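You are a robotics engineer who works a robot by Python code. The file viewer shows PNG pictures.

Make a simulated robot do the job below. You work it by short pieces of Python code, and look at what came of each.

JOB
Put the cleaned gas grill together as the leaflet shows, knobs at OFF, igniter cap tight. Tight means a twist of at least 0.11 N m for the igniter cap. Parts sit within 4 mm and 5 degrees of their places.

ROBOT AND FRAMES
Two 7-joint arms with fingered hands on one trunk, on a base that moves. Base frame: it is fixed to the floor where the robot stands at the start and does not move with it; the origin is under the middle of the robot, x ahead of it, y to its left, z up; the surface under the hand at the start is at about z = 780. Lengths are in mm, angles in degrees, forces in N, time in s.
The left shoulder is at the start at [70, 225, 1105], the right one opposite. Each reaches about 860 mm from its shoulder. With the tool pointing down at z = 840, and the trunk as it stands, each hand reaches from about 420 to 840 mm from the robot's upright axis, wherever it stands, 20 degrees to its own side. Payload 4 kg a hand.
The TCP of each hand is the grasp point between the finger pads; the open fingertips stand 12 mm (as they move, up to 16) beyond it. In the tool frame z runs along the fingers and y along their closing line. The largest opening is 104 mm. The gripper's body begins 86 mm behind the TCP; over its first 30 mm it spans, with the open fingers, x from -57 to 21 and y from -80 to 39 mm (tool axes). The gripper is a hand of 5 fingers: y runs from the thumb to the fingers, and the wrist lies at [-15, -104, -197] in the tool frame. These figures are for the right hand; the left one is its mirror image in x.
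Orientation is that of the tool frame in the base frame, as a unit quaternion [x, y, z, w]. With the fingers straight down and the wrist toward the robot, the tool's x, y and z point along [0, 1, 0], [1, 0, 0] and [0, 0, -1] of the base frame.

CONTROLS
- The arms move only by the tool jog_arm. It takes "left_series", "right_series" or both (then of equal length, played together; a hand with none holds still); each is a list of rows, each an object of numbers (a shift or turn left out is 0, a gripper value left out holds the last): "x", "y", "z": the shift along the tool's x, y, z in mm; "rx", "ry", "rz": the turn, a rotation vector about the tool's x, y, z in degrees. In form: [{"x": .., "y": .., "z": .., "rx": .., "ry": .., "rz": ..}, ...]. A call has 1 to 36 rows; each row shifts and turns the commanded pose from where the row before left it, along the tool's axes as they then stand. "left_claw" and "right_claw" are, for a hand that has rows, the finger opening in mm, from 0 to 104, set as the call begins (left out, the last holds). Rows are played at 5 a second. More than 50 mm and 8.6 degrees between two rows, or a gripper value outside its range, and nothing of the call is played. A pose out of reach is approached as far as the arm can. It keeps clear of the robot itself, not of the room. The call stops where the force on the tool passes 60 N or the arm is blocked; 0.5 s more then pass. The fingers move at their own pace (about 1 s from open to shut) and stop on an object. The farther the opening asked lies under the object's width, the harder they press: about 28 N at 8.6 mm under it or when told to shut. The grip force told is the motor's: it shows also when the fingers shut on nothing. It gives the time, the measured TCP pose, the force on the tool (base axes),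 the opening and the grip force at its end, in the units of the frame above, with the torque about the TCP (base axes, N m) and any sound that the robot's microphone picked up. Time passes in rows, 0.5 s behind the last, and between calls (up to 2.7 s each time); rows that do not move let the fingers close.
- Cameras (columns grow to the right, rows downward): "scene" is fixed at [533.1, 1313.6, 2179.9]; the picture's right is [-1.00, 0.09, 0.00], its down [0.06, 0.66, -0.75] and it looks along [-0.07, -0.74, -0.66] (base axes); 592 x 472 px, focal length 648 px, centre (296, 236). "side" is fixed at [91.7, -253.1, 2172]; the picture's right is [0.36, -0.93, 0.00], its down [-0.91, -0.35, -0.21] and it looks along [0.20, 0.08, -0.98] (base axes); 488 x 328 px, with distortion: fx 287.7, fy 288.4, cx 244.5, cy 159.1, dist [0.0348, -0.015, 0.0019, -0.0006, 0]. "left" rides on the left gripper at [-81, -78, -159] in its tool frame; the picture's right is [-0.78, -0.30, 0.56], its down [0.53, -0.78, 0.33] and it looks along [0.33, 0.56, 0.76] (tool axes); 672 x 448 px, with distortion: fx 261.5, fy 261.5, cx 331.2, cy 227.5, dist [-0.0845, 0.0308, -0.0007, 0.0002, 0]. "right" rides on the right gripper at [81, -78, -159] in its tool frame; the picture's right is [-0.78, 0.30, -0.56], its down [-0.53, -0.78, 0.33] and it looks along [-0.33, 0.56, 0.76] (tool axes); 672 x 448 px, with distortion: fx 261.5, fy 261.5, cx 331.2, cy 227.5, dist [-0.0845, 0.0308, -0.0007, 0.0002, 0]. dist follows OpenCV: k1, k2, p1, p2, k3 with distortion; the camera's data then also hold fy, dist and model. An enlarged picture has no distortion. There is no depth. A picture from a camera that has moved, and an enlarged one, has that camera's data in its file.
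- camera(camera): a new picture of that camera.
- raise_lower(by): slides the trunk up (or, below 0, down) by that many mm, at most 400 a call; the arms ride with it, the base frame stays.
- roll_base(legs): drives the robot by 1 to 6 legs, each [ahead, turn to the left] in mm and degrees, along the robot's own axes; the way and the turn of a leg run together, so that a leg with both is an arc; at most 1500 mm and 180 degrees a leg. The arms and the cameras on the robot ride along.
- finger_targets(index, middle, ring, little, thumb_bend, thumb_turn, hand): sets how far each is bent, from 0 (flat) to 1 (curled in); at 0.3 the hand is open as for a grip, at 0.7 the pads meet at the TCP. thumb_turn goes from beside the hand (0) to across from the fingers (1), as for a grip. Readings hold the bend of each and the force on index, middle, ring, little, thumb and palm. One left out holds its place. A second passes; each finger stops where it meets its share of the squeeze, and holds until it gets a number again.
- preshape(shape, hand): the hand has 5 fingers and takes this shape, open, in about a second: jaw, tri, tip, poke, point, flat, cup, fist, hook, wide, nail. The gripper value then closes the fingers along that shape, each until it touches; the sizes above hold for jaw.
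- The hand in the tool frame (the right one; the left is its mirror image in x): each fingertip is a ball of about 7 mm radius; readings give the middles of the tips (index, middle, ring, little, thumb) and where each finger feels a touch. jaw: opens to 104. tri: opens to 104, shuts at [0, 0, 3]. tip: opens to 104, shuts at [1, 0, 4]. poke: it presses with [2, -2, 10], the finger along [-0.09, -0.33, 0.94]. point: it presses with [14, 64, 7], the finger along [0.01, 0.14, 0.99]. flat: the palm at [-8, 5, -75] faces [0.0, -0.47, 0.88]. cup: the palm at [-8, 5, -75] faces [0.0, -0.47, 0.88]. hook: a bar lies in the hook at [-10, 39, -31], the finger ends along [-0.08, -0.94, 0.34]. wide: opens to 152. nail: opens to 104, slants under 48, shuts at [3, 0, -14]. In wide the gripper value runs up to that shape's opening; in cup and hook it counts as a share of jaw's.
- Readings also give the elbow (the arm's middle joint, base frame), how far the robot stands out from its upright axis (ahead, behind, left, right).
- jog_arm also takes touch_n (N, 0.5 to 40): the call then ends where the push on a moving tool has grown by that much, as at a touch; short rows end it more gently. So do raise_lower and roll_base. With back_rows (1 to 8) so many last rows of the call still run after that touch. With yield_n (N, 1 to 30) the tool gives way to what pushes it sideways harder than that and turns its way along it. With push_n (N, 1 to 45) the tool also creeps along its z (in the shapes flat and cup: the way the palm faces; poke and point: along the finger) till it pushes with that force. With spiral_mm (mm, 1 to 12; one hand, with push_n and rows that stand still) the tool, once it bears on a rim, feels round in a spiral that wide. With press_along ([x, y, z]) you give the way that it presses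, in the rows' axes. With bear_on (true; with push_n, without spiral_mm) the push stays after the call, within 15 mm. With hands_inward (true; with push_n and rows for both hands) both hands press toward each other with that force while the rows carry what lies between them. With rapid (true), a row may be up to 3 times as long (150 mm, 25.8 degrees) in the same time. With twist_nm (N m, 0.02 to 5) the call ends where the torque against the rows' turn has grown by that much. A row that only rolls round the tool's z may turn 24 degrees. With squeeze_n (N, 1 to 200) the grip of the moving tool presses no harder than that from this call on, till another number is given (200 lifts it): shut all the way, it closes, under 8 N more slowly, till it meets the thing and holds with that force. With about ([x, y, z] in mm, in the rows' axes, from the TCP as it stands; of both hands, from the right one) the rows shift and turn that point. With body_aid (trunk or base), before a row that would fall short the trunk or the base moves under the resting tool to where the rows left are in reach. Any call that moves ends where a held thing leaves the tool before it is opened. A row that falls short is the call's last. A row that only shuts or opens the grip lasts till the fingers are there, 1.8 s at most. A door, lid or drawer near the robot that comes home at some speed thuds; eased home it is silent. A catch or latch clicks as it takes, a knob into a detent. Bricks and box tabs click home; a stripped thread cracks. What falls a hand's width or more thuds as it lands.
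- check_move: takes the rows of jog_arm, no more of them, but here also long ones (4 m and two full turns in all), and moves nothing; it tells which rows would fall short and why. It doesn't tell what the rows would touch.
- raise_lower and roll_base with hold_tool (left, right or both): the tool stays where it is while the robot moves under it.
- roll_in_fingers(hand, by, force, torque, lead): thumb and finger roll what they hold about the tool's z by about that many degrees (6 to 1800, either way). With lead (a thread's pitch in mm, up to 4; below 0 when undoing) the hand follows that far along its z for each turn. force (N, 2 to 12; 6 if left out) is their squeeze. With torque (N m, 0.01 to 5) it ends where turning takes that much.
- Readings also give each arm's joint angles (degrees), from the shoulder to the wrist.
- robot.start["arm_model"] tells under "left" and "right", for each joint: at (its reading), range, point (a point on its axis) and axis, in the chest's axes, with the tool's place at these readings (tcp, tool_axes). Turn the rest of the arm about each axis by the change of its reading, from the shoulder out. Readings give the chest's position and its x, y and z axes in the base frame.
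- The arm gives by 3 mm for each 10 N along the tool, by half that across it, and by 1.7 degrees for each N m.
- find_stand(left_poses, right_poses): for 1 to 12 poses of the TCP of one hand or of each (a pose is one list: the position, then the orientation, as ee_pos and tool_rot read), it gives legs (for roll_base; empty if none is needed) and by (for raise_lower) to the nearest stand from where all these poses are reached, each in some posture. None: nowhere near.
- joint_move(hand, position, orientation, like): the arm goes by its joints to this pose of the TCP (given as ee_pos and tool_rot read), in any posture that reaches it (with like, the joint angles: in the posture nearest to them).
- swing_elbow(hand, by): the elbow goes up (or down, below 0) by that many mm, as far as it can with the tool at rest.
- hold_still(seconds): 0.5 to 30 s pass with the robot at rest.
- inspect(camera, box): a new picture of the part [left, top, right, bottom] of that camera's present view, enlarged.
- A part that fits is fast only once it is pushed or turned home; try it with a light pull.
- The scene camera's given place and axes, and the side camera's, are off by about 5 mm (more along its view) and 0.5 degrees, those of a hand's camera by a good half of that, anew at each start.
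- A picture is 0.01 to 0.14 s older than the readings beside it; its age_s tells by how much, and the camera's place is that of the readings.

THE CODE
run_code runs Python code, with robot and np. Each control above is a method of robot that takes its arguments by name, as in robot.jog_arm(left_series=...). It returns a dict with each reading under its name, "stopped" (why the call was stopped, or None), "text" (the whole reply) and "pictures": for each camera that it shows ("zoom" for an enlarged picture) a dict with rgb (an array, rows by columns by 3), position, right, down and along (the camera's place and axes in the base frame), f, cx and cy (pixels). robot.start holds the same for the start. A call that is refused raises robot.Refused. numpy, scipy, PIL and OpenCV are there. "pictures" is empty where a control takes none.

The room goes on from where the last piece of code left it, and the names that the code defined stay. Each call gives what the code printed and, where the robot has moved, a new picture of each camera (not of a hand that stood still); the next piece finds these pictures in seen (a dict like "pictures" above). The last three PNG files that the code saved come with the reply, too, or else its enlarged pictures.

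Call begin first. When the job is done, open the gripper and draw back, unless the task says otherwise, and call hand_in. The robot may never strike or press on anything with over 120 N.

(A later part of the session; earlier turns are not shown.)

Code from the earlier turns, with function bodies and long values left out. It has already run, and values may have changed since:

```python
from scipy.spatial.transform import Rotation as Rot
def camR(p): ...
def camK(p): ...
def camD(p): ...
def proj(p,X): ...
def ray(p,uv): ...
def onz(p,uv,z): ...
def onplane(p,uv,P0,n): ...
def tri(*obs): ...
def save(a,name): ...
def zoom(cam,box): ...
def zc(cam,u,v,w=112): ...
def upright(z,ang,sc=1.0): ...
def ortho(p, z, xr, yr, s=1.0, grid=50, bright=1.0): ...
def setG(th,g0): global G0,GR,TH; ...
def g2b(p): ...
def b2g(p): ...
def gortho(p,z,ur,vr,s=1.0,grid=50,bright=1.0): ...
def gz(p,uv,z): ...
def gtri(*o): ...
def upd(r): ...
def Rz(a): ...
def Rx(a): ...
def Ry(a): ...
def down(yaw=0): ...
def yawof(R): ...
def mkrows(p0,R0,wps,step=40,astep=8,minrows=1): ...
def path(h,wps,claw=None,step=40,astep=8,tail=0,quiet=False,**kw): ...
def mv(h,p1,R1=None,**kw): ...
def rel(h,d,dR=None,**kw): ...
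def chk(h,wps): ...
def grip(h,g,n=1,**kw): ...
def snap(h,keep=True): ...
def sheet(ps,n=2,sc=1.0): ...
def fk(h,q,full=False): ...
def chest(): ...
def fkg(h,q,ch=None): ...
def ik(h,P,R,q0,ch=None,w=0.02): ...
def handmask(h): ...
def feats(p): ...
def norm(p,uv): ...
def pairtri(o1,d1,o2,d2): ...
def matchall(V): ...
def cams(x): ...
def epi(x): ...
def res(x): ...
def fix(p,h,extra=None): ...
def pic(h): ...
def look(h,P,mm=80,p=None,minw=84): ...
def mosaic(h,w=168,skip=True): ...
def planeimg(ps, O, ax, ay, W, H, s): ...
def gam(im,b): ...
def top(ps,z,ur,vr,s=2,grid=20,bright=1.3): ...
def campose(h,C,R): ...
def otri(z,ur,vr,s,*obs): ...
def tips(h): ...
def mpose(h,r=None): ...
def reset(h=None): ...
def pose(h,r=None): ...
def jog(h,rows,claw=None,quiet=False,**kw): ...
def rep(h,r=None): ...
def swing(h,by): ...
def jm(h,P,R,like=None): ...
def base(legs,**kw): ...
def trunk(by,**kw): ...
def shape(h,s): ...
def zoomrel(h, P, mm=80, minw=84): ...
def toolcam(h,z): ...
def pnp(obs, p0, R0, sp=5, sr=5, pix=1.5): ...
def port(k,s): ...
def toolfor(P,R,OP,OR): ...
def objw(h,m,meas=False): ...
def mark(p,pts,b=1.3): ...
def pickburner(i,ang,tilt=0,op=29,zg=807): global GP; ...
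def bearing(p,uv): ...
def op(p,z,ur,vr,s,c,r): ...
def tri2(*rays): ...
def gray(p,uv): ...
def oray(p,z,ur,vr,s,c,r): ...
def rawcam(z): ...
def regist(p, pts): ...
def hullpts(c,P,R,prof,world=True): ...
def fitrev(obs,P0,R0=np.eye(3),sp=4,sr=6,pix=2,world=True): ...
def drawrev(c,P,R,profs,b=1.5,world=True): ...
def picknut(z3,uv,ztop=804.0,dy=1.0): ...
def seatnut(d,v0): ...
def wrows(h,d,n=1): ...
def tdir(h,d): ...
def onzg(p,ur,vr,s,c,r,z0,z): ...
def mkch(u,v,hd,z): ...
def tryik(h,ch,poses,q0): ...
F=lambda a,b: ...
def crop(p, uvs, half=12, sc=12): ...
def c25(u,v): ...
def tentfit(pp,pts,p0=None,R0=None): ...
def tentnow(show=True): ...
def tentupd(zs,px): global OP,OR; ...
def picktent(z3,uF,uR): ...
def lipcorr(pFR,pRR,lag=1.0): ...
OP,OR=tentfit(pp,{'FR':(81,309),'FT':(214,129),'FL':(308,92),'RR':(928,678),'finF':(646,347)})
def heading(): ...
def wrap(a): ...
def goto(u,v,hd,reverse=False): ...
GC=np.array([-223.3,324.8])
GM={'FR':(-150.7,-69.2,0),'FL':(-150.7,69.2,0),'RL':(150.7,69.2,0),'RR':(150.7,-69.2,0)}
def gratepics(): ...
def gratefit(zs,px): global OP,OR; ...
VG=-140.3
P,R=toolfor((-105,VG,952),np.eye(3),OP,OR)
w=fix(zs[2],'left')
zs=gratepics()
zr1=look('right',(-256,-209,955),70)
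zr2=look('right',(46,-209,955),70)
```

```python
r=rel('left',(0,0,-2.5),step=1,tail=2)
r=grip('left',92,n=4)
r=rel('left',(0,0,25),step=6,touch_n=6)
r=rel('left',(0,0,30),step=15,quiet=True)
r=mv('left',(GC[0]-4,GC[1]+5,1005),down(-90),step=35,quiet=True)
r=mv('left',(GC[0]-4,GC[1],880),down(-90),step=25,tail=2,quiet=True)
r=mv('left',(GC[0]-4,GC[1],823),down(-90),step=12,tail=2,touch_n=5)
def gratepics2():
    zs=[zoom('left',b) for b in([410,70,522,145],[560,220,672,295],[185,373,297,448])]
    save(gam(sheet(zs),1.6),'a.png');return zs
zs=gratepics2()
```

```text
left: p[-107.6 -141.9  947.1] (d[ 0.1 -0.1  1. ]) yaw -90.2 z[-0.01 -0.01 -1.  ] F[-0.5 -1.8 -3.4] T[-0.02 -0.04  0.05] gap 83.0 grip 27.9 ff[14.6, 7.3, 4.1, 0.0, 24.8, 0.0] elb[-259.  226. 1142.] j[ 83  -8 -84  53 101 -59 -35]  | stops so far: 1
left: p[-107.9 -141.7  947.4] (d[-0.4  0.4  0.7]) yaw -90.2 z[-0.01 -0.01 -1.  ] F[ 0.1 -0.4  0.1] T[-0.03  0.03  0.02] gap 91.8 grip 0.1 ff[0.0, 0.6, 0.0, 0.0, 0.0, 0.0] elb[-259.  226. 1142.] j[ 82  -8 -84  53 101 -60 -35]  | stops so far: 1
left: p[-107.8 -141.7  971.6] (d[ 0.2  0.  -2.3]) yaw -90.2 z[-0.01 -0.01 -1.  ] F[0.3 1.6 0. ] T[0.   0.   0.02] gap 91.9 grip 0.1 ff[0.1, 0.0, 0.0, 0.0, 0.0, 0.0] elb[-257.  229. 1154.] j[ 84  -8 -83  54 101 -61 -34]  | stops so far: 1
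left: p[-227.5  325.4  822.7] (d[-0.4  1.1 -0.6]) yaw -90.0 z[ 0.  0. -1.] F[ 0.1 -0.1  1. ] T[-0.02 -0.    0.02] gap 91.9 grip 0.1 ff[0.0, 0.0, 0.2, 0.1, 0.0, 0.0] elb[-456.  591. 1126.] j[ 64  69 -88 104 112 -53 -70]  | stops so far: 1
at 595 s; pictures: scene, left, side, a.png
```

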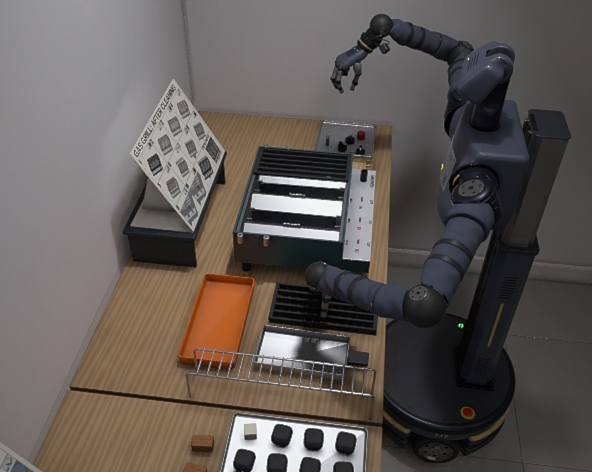

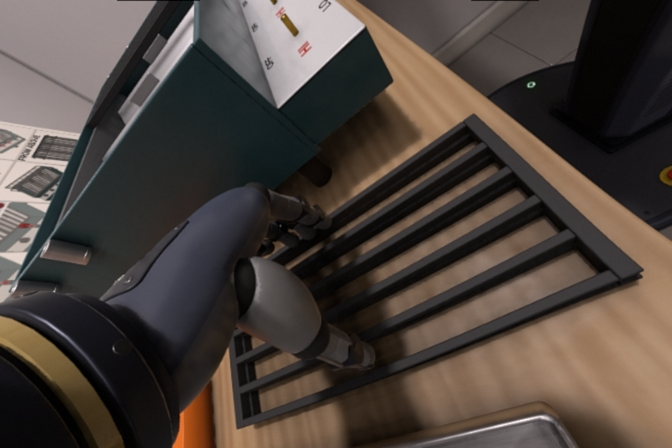

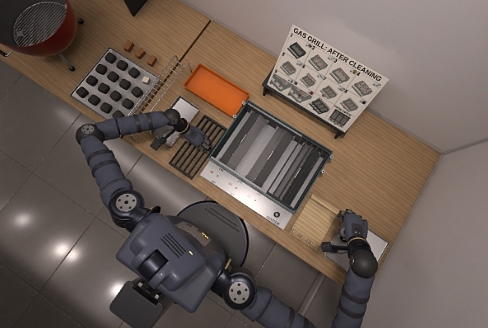

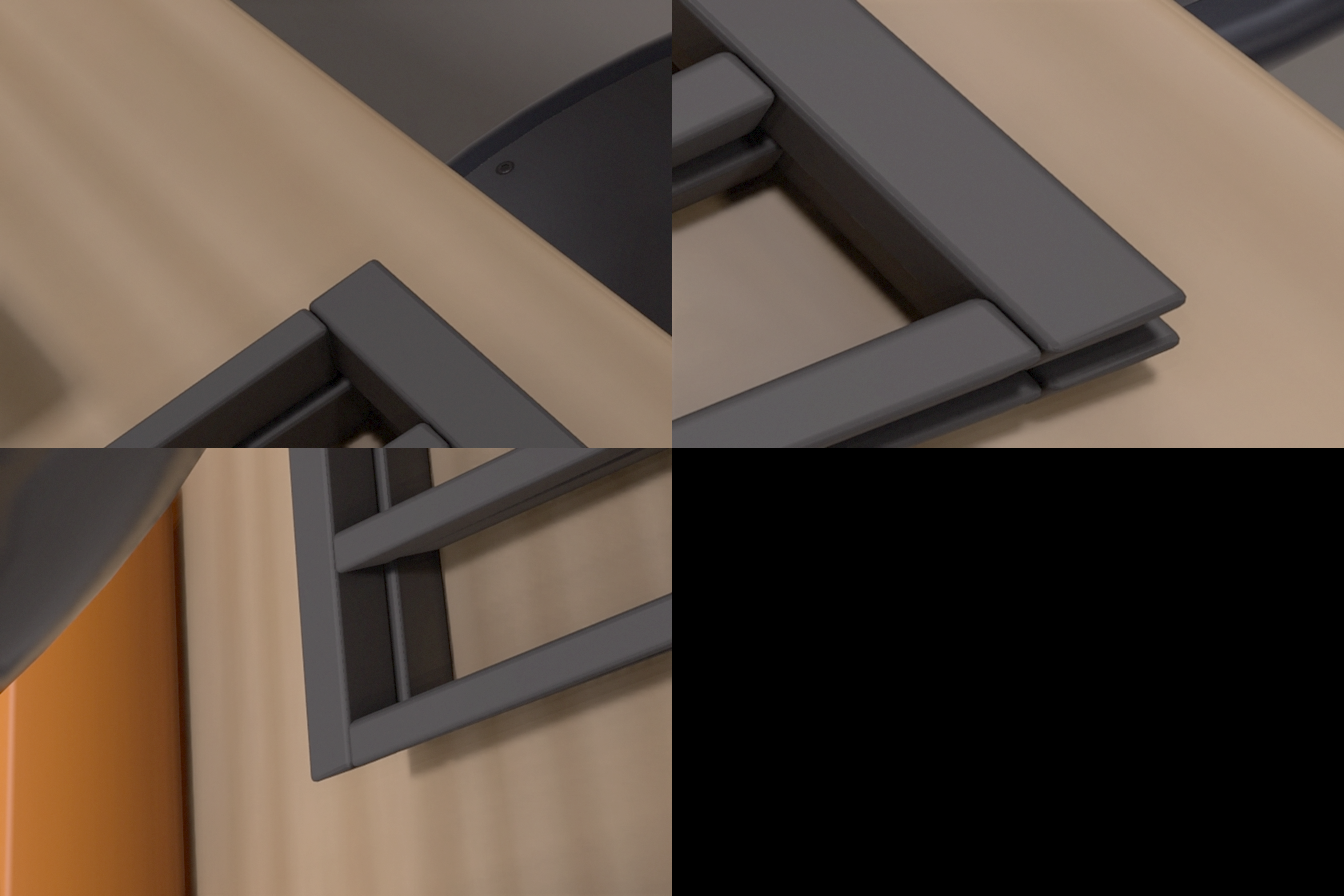

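```python
import inspect as _i
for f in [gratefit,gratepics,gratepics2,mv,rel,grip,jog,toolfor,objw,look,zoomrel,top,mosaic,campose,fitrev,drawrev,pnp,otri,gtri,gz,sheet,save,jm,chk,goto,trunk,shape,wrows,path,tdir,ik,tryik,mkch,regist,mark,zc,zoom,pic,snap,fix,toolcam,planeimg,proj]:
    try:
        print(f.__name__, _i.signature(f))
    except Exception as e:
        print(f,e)
print(GM); print(GC)
print(pose('left'), pose('right'))
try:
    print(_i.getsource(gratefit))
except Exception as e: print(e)
```

```text
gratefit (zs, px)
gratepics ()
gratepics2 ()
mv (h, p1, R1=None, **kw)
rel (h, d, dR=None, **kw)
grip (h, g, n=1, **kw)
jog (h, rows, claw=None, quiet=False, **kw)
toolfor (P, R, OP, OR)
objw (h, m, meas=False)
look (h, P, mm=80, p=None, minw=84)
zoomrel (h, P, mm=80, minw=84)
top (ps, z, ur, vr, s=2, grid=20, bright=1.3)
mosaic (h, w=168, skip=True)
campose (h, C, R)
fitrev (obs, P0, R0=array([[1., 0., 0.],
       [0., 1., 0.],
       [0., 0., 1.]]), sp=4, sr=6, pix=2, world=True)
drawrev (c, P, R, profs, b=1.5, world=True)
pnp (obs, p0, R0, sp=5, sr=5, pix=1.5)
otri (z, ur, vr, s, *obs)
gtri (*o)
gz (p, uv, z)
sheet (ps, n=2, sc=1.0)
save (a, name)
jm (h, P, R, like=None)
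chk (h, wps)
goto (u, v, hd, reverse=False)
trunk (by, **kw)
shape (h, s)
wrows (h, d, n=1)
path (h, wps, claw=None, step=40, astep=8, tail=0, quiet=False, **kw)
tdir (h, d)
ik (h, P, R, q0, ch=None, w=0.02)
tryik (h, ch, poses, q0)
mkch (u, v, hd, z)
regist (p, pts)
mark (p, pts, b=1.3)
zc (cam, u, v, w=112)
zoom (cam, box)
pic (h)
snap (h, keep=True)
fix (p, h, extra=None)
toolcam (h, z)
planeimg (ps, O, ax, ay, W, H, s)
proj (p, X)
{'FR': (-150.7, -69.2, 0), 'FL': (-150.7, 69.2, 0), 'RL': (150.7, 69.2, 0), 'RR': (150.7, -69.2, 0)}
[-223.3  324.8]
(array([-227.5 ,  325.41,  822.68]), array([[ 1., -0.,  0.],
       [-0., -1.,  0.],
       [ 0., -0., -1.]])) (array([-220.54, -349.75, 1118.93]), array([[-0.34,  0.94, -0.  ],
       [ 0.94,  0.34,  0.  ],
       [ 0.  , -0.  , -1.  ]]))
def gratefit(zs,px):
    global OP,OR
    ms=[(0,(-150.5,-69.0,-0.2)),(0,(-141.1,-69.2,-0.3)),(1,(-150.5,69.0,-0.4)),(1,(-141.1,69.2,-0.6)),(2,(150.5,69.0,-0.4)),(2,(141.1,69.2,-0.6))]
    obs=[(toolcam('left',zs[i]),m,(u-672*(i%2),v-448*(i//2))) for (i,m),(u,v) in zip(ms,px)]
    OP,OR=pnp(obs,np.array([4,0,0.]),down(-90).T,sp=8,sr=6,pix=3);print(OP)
at 595 s; pictures: none, as the robot has not moved
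```

```python
OP1,OR1=OP.copy(),OR.copy()
def gratefit(zs,px,z0=0):
    global OP,OR
    ms=[(0,(-150.5,-69.0,-0.2)),(0,(-141.1,-69.2,-0.3)),(1,(-150.5,69.0,-0.4)),(1,(-141.1,69.2,-0.6)),(2,(150.5,69.0,-0.4)),(2,(141.1,69.2,-0.6))]
    obs=[(toolcam('left',zs[i]),m,(u-672*(i%2),v-448*(i//2))) for (i,m),(u,v) in zip(ms,px)]
    OP,OR=pnp(obs,np.array([4,0,z0*1.]),down(-90).T,sp=8,sr=6,pix=3);print(OP)
gratefit(zs,[(375,261),(310,306),(1185,298),(1042,352),(313,780),(353,767)],20)
print(objw('left',(0,0,0)), Rot.from_matrix(pose('left')[1]@OR).as_rotvec(degrees=True))
save(gam(sheet(zs),1.6),'a.png')
p=pic('left');save(p['rgb'],'b.png')
```

```text
pnp shift [-1.55  0.59  0.14 -0.52  0.12  0.68] rms px 1.79 sd [0.3  0.16 0.29 0.39 0.25 0.07]
[ 2.45  0.59 20.14]
[-225.02  324.86  802.54] [-0.38 -0.19 -0.69]
at 595 s; pictures: a.png, b.png
```

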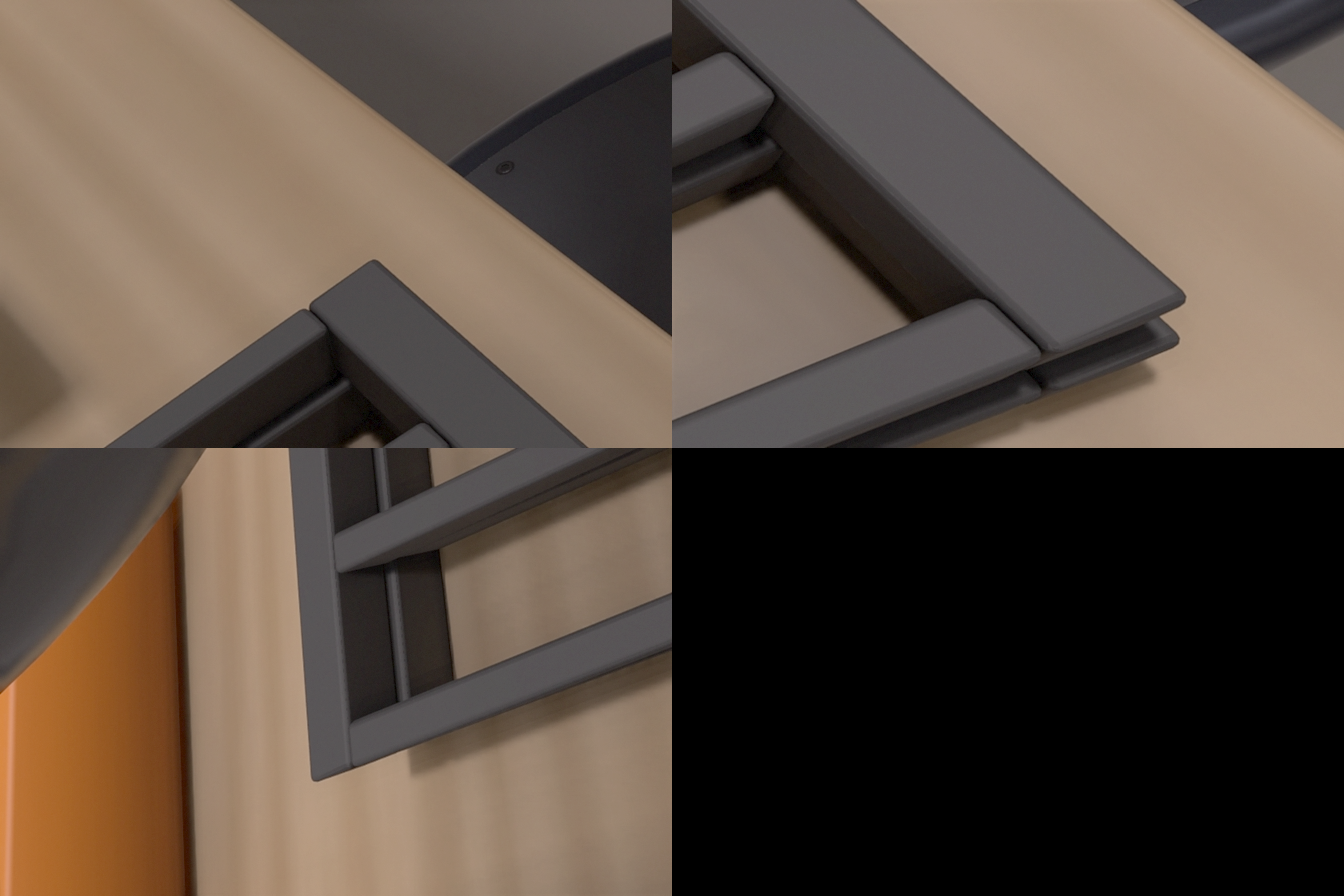

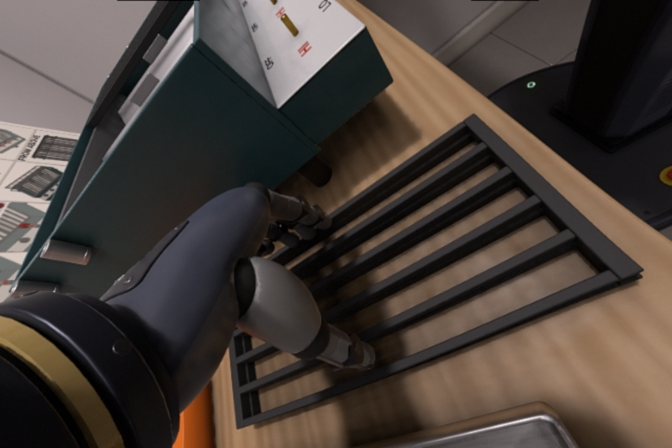

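```python
mv('left',(-229,324.9,822),down(-90.7))
r=mv('left',(-229,324.9,801.3),down(-90.7),step=7,touch_n=6)
if not r['stopped']:
    r=grip('left',0,n=6,squeeze_n=24)
    r=grip('left',0,n=3,squeeze_n=30)
    tips('left')
```

```text
left: p[-228.7  324.9  822.4] (d[0.8 0.  1.2]) yaw -90.7 z[ 0. -0. -1.] F[ 0.  -0.2  0.6] T[-0.01 -0.01  0.03] gap 91.9 grip 0.2 ff[0.1, 0.0, 0.0, 0.1, 0.0, 0.1] elb[-456.  593. 1127.] j[ 64  69 -88 104 112 -53 -71]  | stops so far: 1
left: p[-229.1  325.   801.6] (d[-0.3  0.3  0.8]) yaw -90.7 z[ 0. -0. -1.] F[ 0.8 -0.9  0. ] T[-0.04  0.    0.  ] gap 91.6 grip 0.0 ff[0.1, 0.6, 0.1, 0.1, 0.0, 0.0] elb[-453.  591. 1119.] j[ 62  68 -88 102 112 -51 -74]  | stops so far: 1
left: p[-229.4  325.4  801.4] (d[-1.2  1.7 -0.8]) yaw -90.7 z[ 0. -0. -1.] F[-0.5  2.2 -0.1] T[ 0.01  0.01 -0.12] gap 82.7 grip 24.6 ff[11.3, 6.3, 4.1, 0.0, 24.2, 0.1] elb[-453.  591. 1119.] j[ 62  68 -88 102 112 -51 -74]  | stops so far: 1
left: p[-229.6  325.8  801.2] (d[-0.9  1.3 -0.6]) yaw -90.7 z[ 0. -0. -1.] F[-0.4  2.7  0.4] T[-0.04 -0.01 -0.09] gap 81.2 grip 28.5 ff[12.8, 8.1, 4.5, 0.1, 28.2, 0.0] elb[-453.  591. 1119.] j[ 62  68 -88 102 112 -51 -74]  | stops so far: 1
tips tool [[-5.5, 47.7, 5.2], [11.2, 47.8, 4.1], [26.8, 48.2, 0.5], [43.4, 46.5, -13.7], [0.2, -46.1, 2.8]]
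tips world [[-235.7, 278.1, 796.0], [-219.0, 277.8, 797.2], [-203.4, 277.2, 800.8], [-186.8, 278.8, 815.0], [-228.9, 371.8, 798.4]]
at 599 s; pictures: scene, left, side
```

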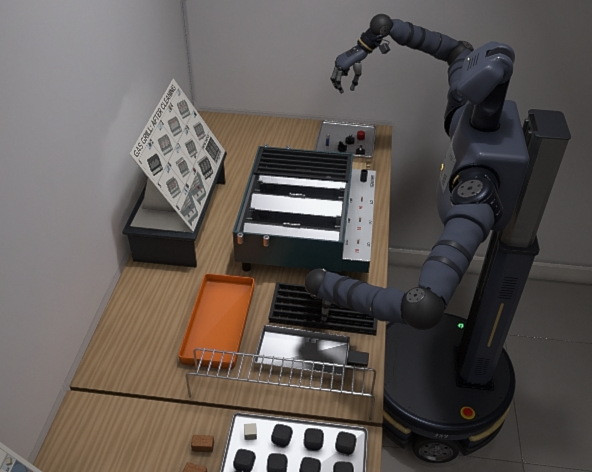

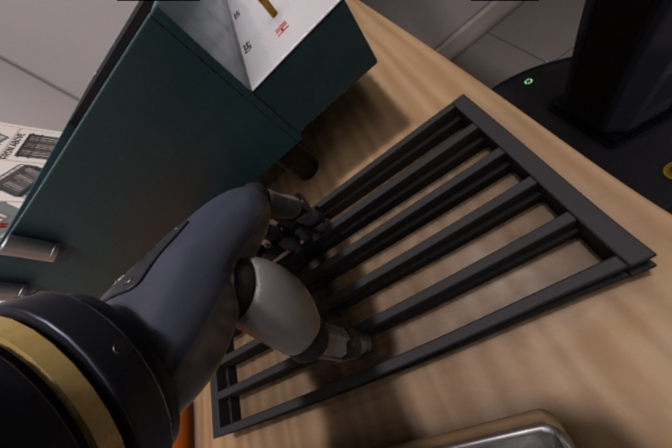

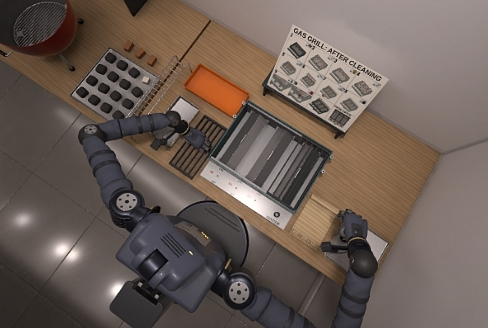

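```python
r=rel('left',(0,0,20),step=5,tail=3)
zs=gratepics()
```

```text
left: p[-229.5  325.8  821.1] (d[ 0.3  0.  -0.7]) yaw -90.7 z[ 0. -0. -1.] F[ 0.7 -0.3 -9.8] T[0.01 0.   0.  ] gap 82.3 grip 27.6 ff[13.4, 8.3, 4.7, 0.1, 26.3, 0.0] elb[-456.  591. 1125.] j[ 63  69 -87 104 112 -53 -71]  | stops so far: 1
at 601 s; pictures: scene, left, side, a.png
```

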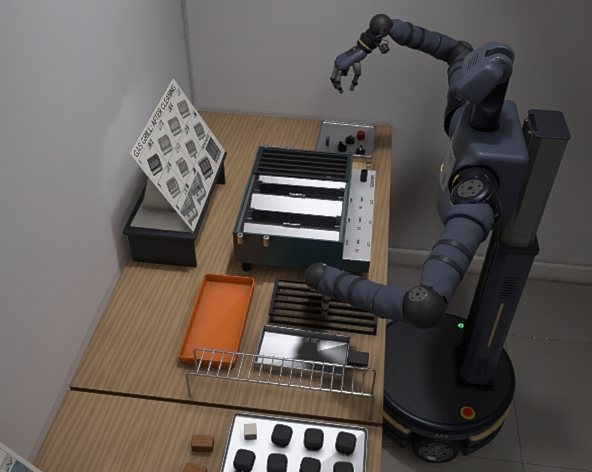

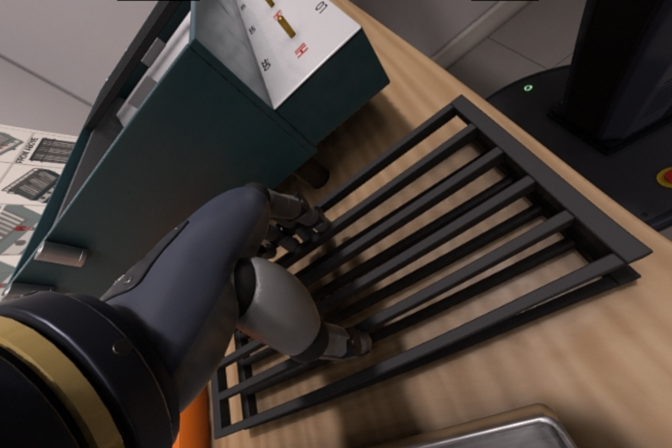

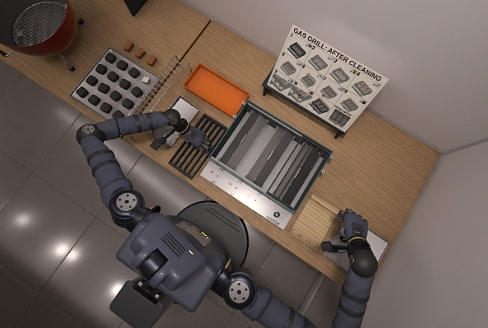

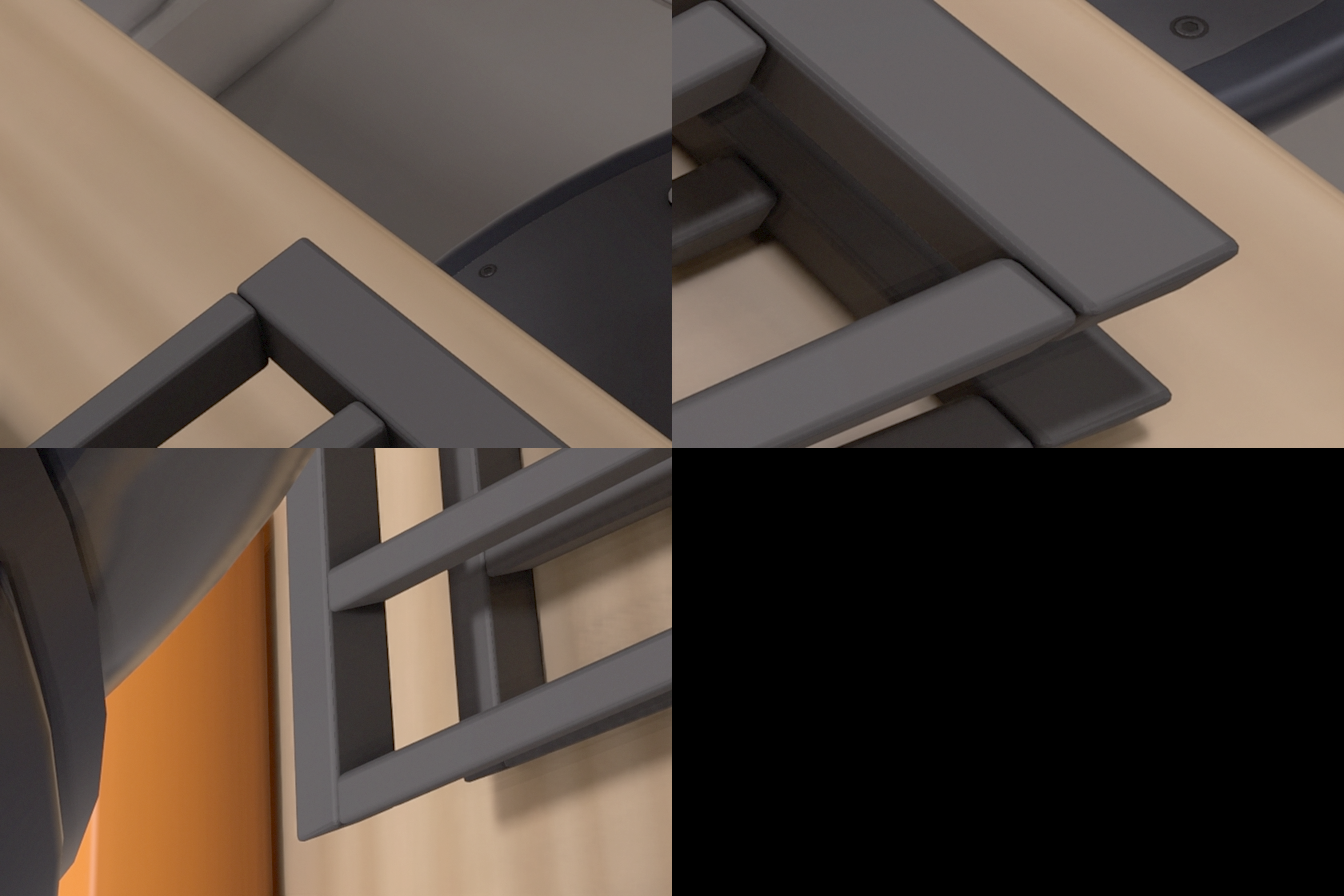

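```python
gratefit(zs,[(304,237),(237,291),(1238,247),(1080,318),(301,840),(339,825)])
p,R=pose('left')
r=mv('left',(p[0],p[1],995),step=20)
if not r['stopped']:
    P,R=toolfor((-104.2,-1.8,995),np.eye(3),OP,OR);print(P)
    chk('left',[(P,R),(P-[0,0,45],R)])
    r=mv('left',P,R,step=22,tail=2)
    zs=gratepics()
```

```text
pnp shift [ 0.81  1.57 -1.05  0.04 -0.1  -0.55] rms px 1.68 sd [0.3  0.14 0.25 0.34 0.23 0.06]
[ 4.81  1.57 -1.05]
left: p[-229.9  325.2  995.2] (d[-0.6 -1.   0.5]) yaw -90.7 z[-0. -0. -1.] F[  0.3  -0.4 -10.2] T[0.02 0.05 0.  ] gap 82.5 grip 27.8 ff[13.0, 8.4, 4.9, 0.1, 26.4, 0.0] elb[-470.  605. 1175.] j[ 83  74 -80 112 120 -72 -56]  | stops so far: 1
[-108.99   -0.18  993.94]
every row is in reach
left fingertips at the last pose, as now bent (base frame): [[365.0, -305.0, 943.0], [380.0, -309.0, 944.0], [397.0, -313.0, 947.0], [413.0, -314.0, 962.0], [392.0, -215.0, 945.0]]
left: p[-108.    -0.6  993.7] (d[ 0.6 -0.2 -0.1]) yaw -90.6 z[ 0.  0. -1.] F[ 0.2  0.6 -9.8] T[0.03 0.03 0.  ] gap 82.1 grip 27.6 ff[13.9, 8.6, 4.9, 0.1, 27.2, 0.0] elb[-260.  369. 1173.] j[ 88  16 -86  78 107 -62 -34]  | stops so far: 1
at 608 s; pictures: scene, left, side, a.png
```

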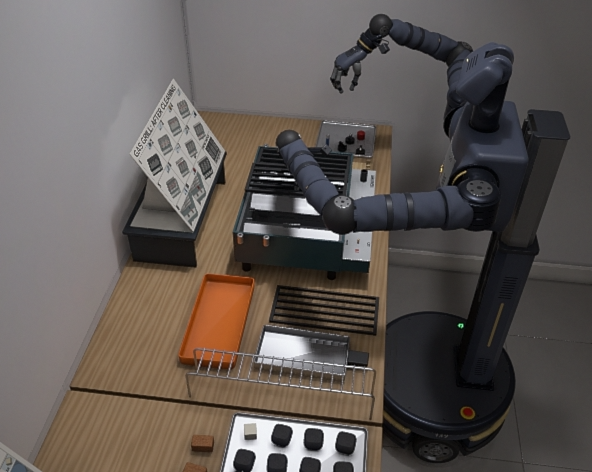

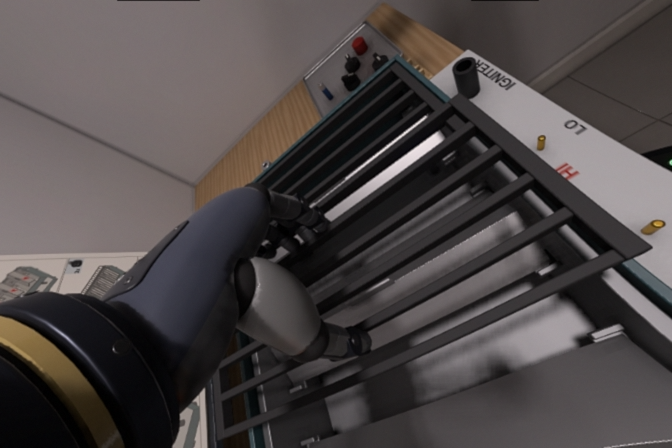

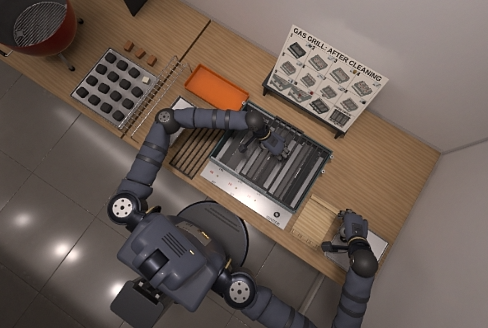

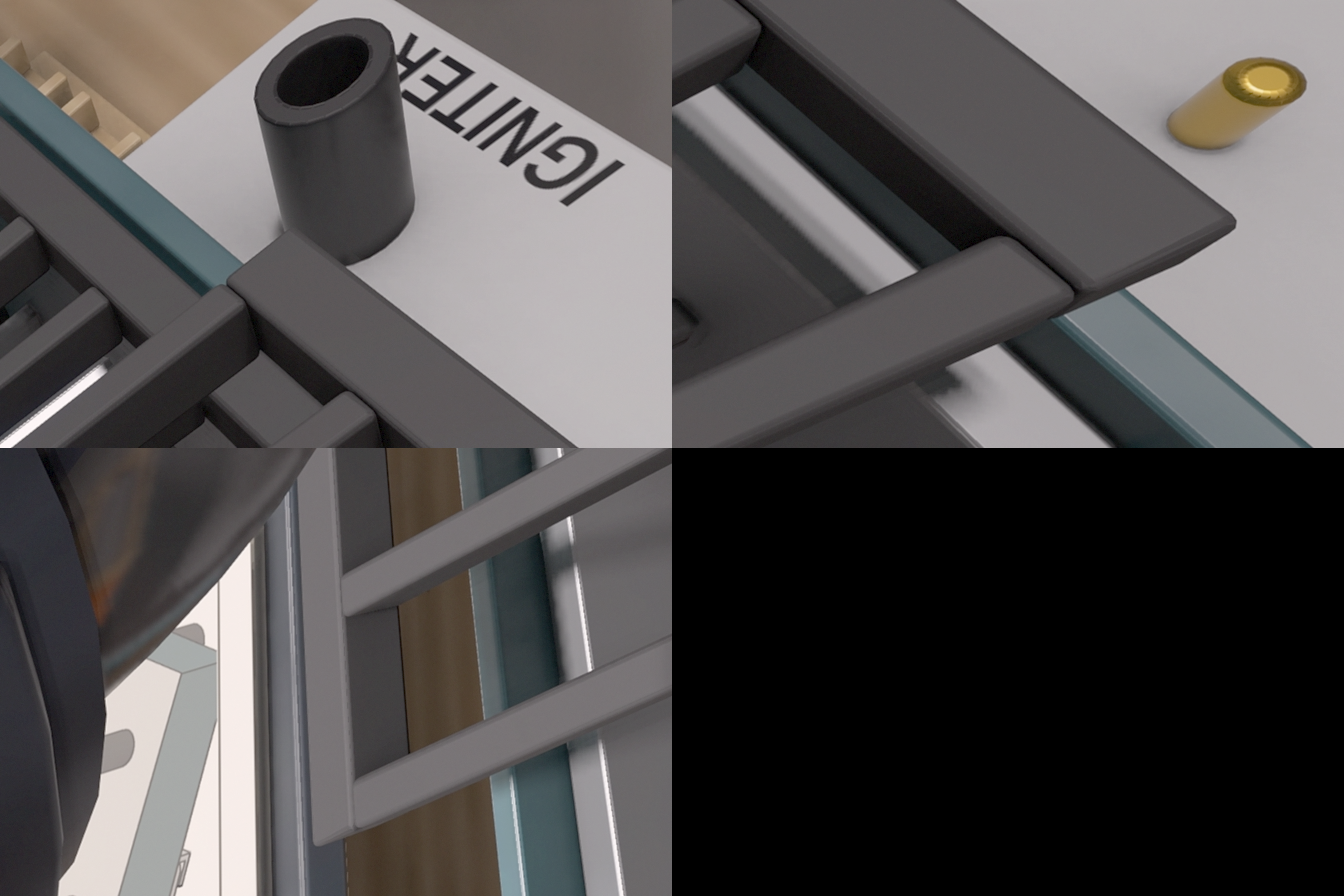

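```python
gratefit(zs,[(289,230),(226,283),(1236,223),(1078,295),(315,846),(355,831)])
P,R=toolfor((-104.2,-1.5,967),np.eye(3),OP,OR);print(P)
r=mv('left',P,R,step=10,tail=2,touch_n=6)
print(objw('left',(0,0,0)))
zs=gratepics()
pL=pic('left')
c=[look('left',(-255,-71,952),60,pL),look('left',(-255,68,952),60,pL),look('left',(47,68,952),60,pL)]
pR=pic('right');c.append(look('right',(47,-71,952),60,pR))
save(gam(sheet(c),1.6),'b.png')
```

```text
pnp shift [ 0.91  1.55 -0.66  0.13 -0.77 -1.06] rms px 1.64 sd [0.3  0.14 0.25 0.34 0.23 0.07]
[ 4.91  1.55 -0.66]
[-109.07    0.14  966.27]
left: p[-109.1    0.8  966.2] (d[-0.   0.9 -0. ]) yaw -90.9 z[ 0.01 -0.   -1.  ] F[  0.6   0.5 -10.4] T[-0.01  0.03  0.02] gap 82.2 grip 28.0 ff[12.7, 8.6, 4.8, 0.0, 26.1, 0.0] elb[-261.  369. 1160.] j[ 86  17 -87  79 104 -59 -34]  | stops so far: 1
[-104.22   -0.85  966.97]
at 610 s; pictures: scene, left, side, a.png, b.png
```

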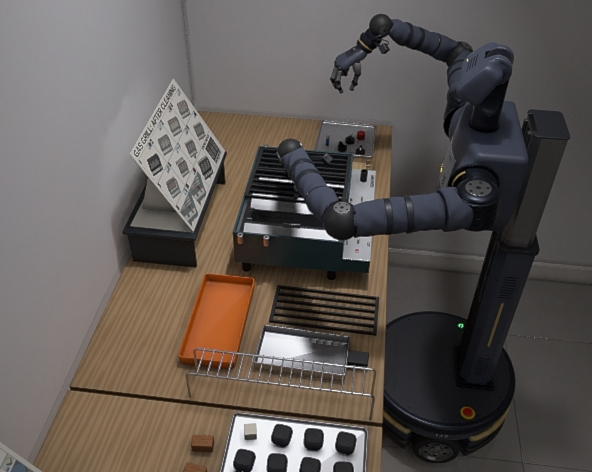

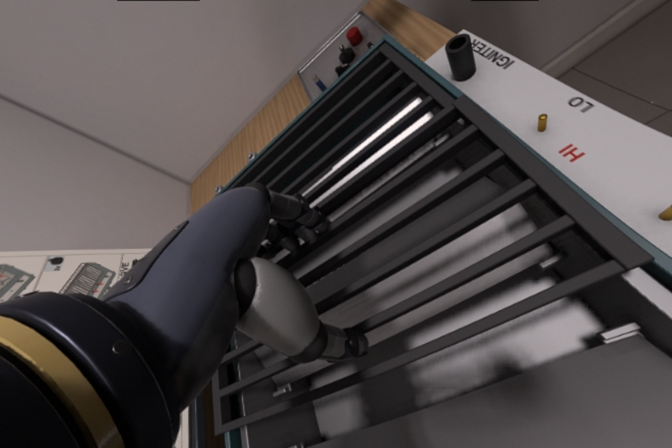

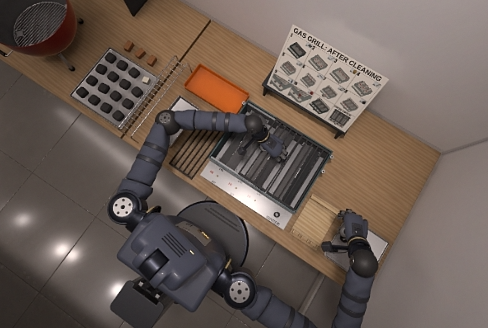

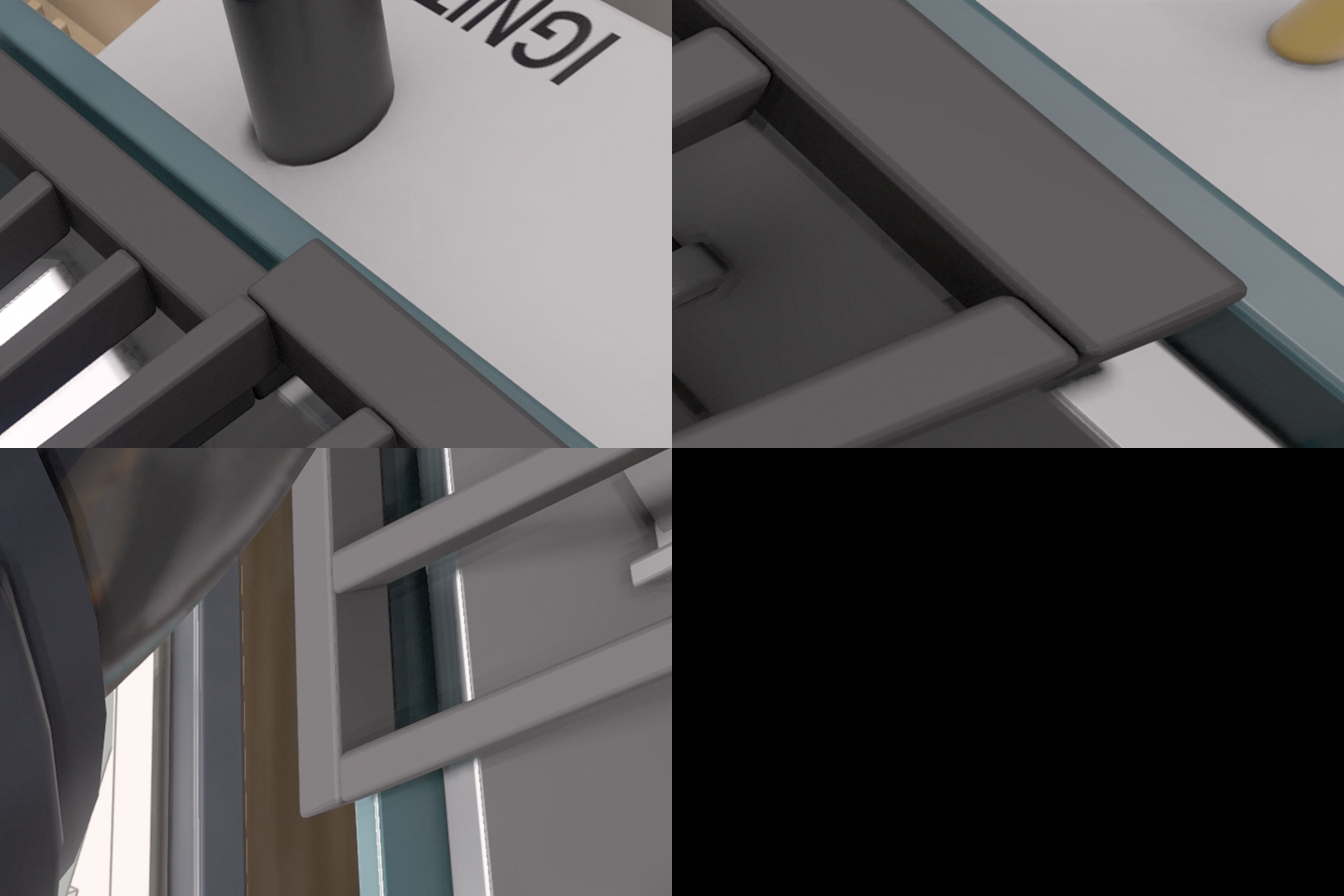

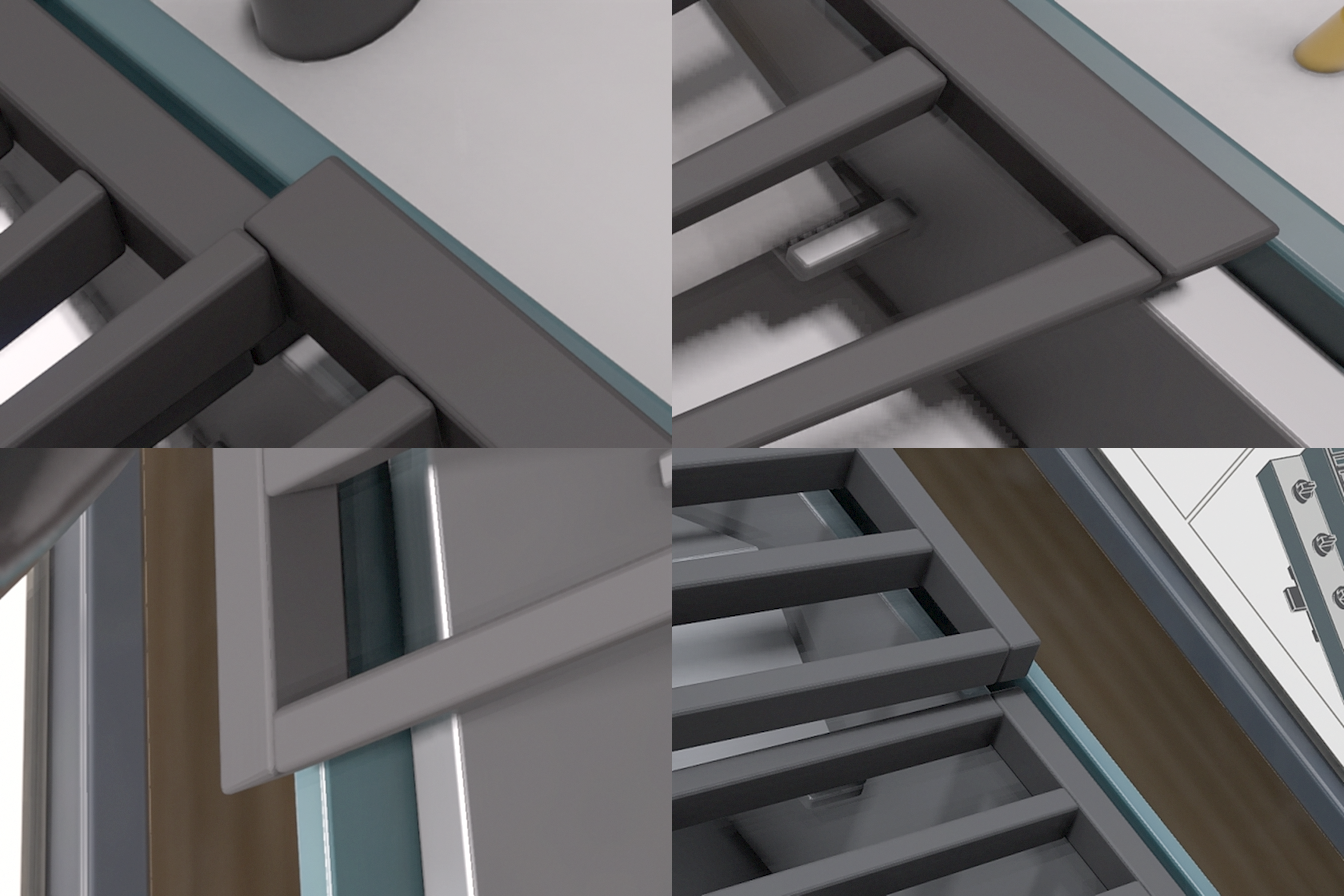

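```python
gratefit(zs,[(316,238),(249,292),(1246,290),(1080,359),(303,817),(343,803)])
print(objw('left',(0,0,0)), Rot.from_matrix(pose('left')[1]@OR).as_rotvec(degrees=True))
p,R=pose('left')
def tw(z,uv,zz):
    c=toolcam('left',z);o,d=ray(c,uv);o=p+R@o;d=R@d;return (o+d*(zz-o[2])/d[2]).round(1)
print('g2 FR junction',objw('left',(-141.1,-69.2,0)).round(1),'g1 FL junction bottom',tw(zs[0],(257,398),941))
print('rim front outer',tw(zs[0],(200,158),953),tw(zs[0],(560,416),953),tw(zs[1],(1200-672,175),953))
print('rim rear outer',tw(zs[2],(356,830-448),953))
print('right cam: g2 RR junction',gz(c[3],(1010-672,648-448),967).round(1),'g1 RL junction',gz(c[3],(993-672,696-448),951.5).round(1))
```

```text
pnp shift [ 1.72  1.61 -0.63 -0.14 -0.66  0.46] rms px 2.18 sd [0.28 0.14 0.25 0.35 0.22 0.06]
[ 5.72  1.61 -0.63]
[-103.42   -0.92  966.95] [-0.27 -0.08 -1.34]
g2 FR junction [-246.1  -66.8  967.1] g1 FL junction bottom [-245.6  -72.5  941. ]
rim front outer [-260.2 -106.3  953. ] [-262.1  -32.6  953. ] [-261.6   62.9  953. ]
rim rear outer [ 55.5  68.1 953. ]
right cam: g2 RR junction [ 34.4 -73.5 967. ] g1 RL junction [ 36.8 -72.7 951.5]
at 610 s; pictures: none, as the robot has not moved
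```

```python
P,R=toolfor((-104.2,-0.5,965),np.eye(3),OP,OR);print(P)
r=mv('left',P,R,step=1,astep=0.4,tail=2)
zs=gratepics()
pR=pic('right');c=[look('right',(47,-71,952),60,pR),look('right',(-255,-71,952),60,pR)]
save(gam(sheet(c),1.6),'b.png')
```

```text
[-109.92    1.07  964.31]
left: p[-110.     1.   964.5] (d[-0.2 -0.2  0.4]) yaw -89.6 z[ 0.01  0.   -1.  ] F[ -0.9  -0.6 -11.6] T[-0.    0.05  0.01] gap 82.3 grip 28.1 ff[13.3, 8.7, 4.2, 0.0, 26.2, 0.0] elb[-260.  371. 1158.] j[ 86  17 -87  80 104 -58 -32]  | stops so far: 1
at 611 s; pictures: scene, side, a.png, b.png
```

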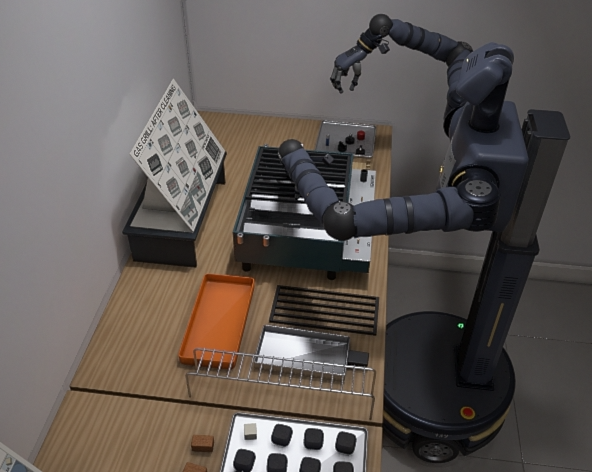

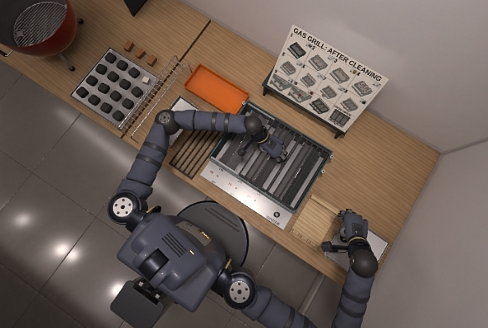

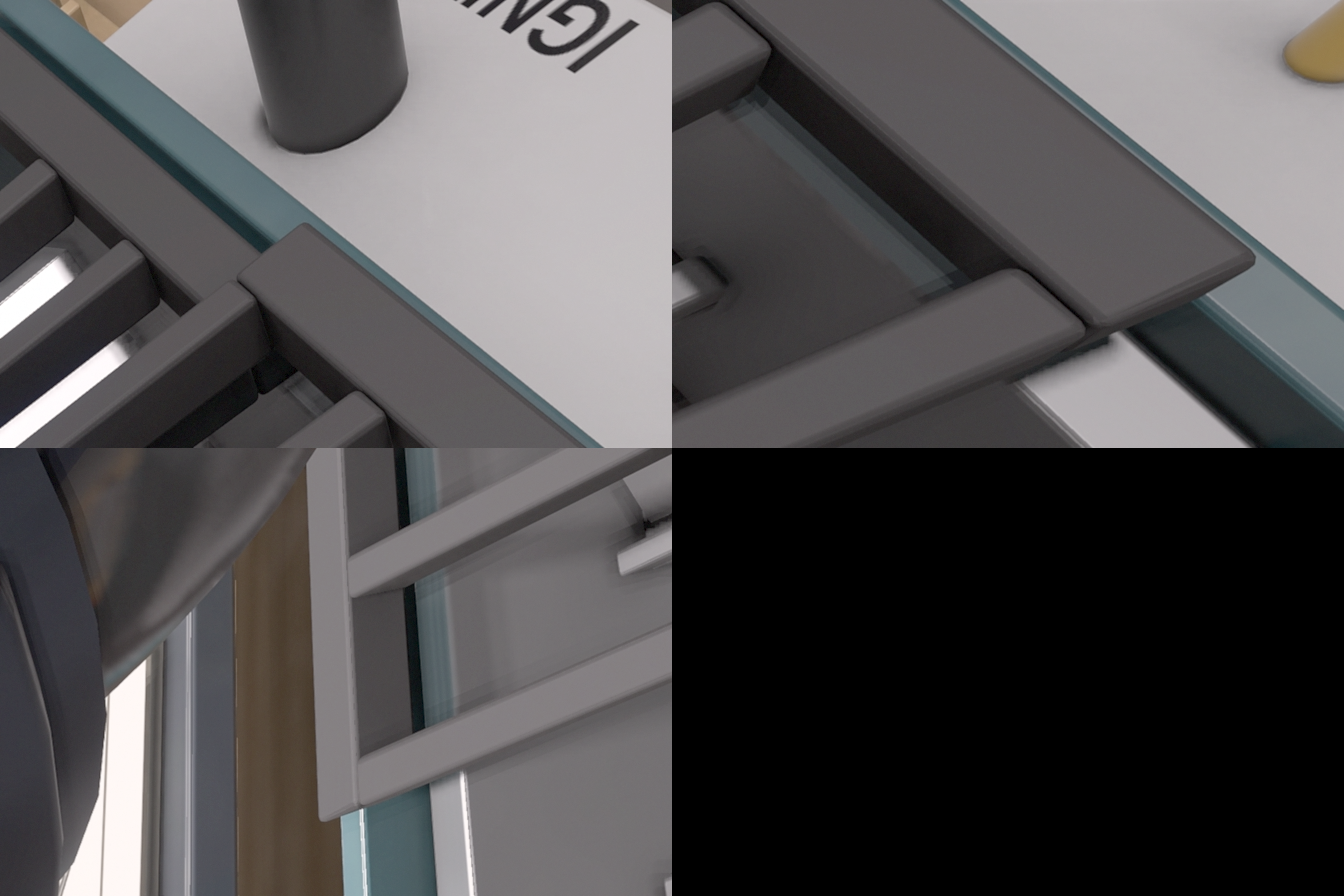

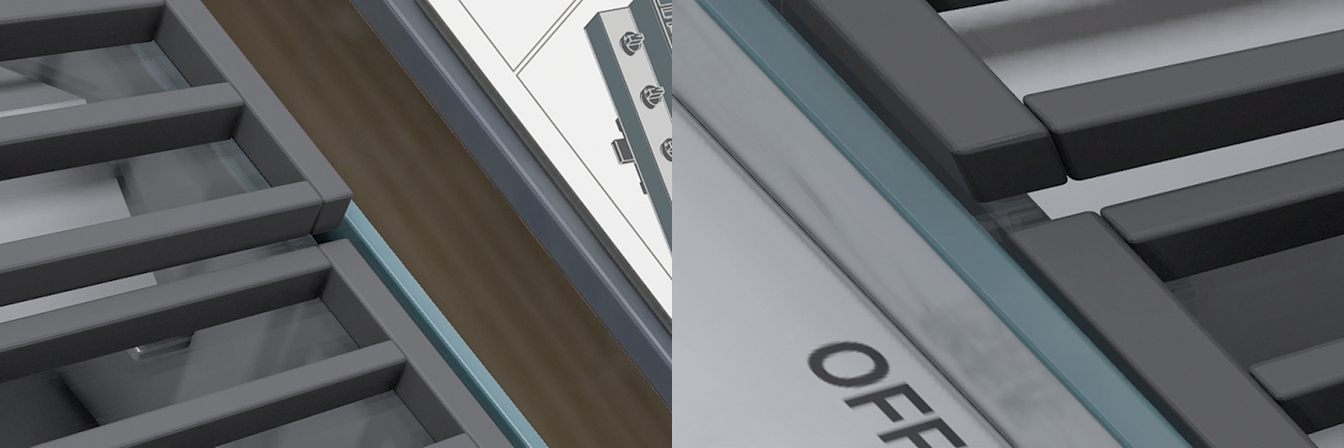

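```python
gratefit(zs,[(305,222),(238,278),(1255,256),(1087,326),(321,822),(360,807)])
print(objw('left',(0,0,0)), Rot.from_matrix(pose('left')[1]@OR).as_rotvec(degrees=True))
p,R=pose('left')
print('g2 FR junction',objw('left',(-141.1,-69.2,0)).round(1),'g1 FL junction bottom',tw(zs[0],(260,393),941))
print('rim front outer',tw(zs[0],(200,137),953),tw(zs[0],(560,413),953),tw(zs[1],(1200-672,197),953))
print('rim rear outer',tw(zs[2],(342,830-448),953))
print('right cam rear: g2 junction bottom',gz(c[0],(313,233),954.5).round(1),'g1 junction',gz(c[0],(318,246),951.5).round(1))
print('right cam front: g2 junction bottom',gz(c[1],(1068-672,179),954.5).round(1),'g1 junction',gz(c[1],(1099-672,210),951.5).round(1))
```

```text
pnp shift [ 1.2   1.78 -0.52 -0.07 -1.42 -0.1 ] rms px 2.32 sd [0.29 0.14 0.25 0.35 0.23 0.07]
[ 5.2   1.78 -0.52]
[-104.82   -0.77  965.07] [0.02 0.65 0.45]
g2 FR junction [-245.4  -71.1  966.6] g1 FL junction bottom [-245.   -73.8  941. ]
rim front outer [-260.  -110.3  953. ] [-261.8  -34.7  953. ] [-262.1   61.4  953. ]
rim rear outer [ 54.6  71.2 953. ]
right cam rear: g2 junction bottom [ 34.5 -70.9 954.5] g1 junction [ 36.3 -72.1 951.5]
right cam front: g2 junction bottom [-246.5  -69.   954.5] g1 junction [-245.7  -72.1  951.5]
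at 611 s; pictures: none, as the robot has not moved
```

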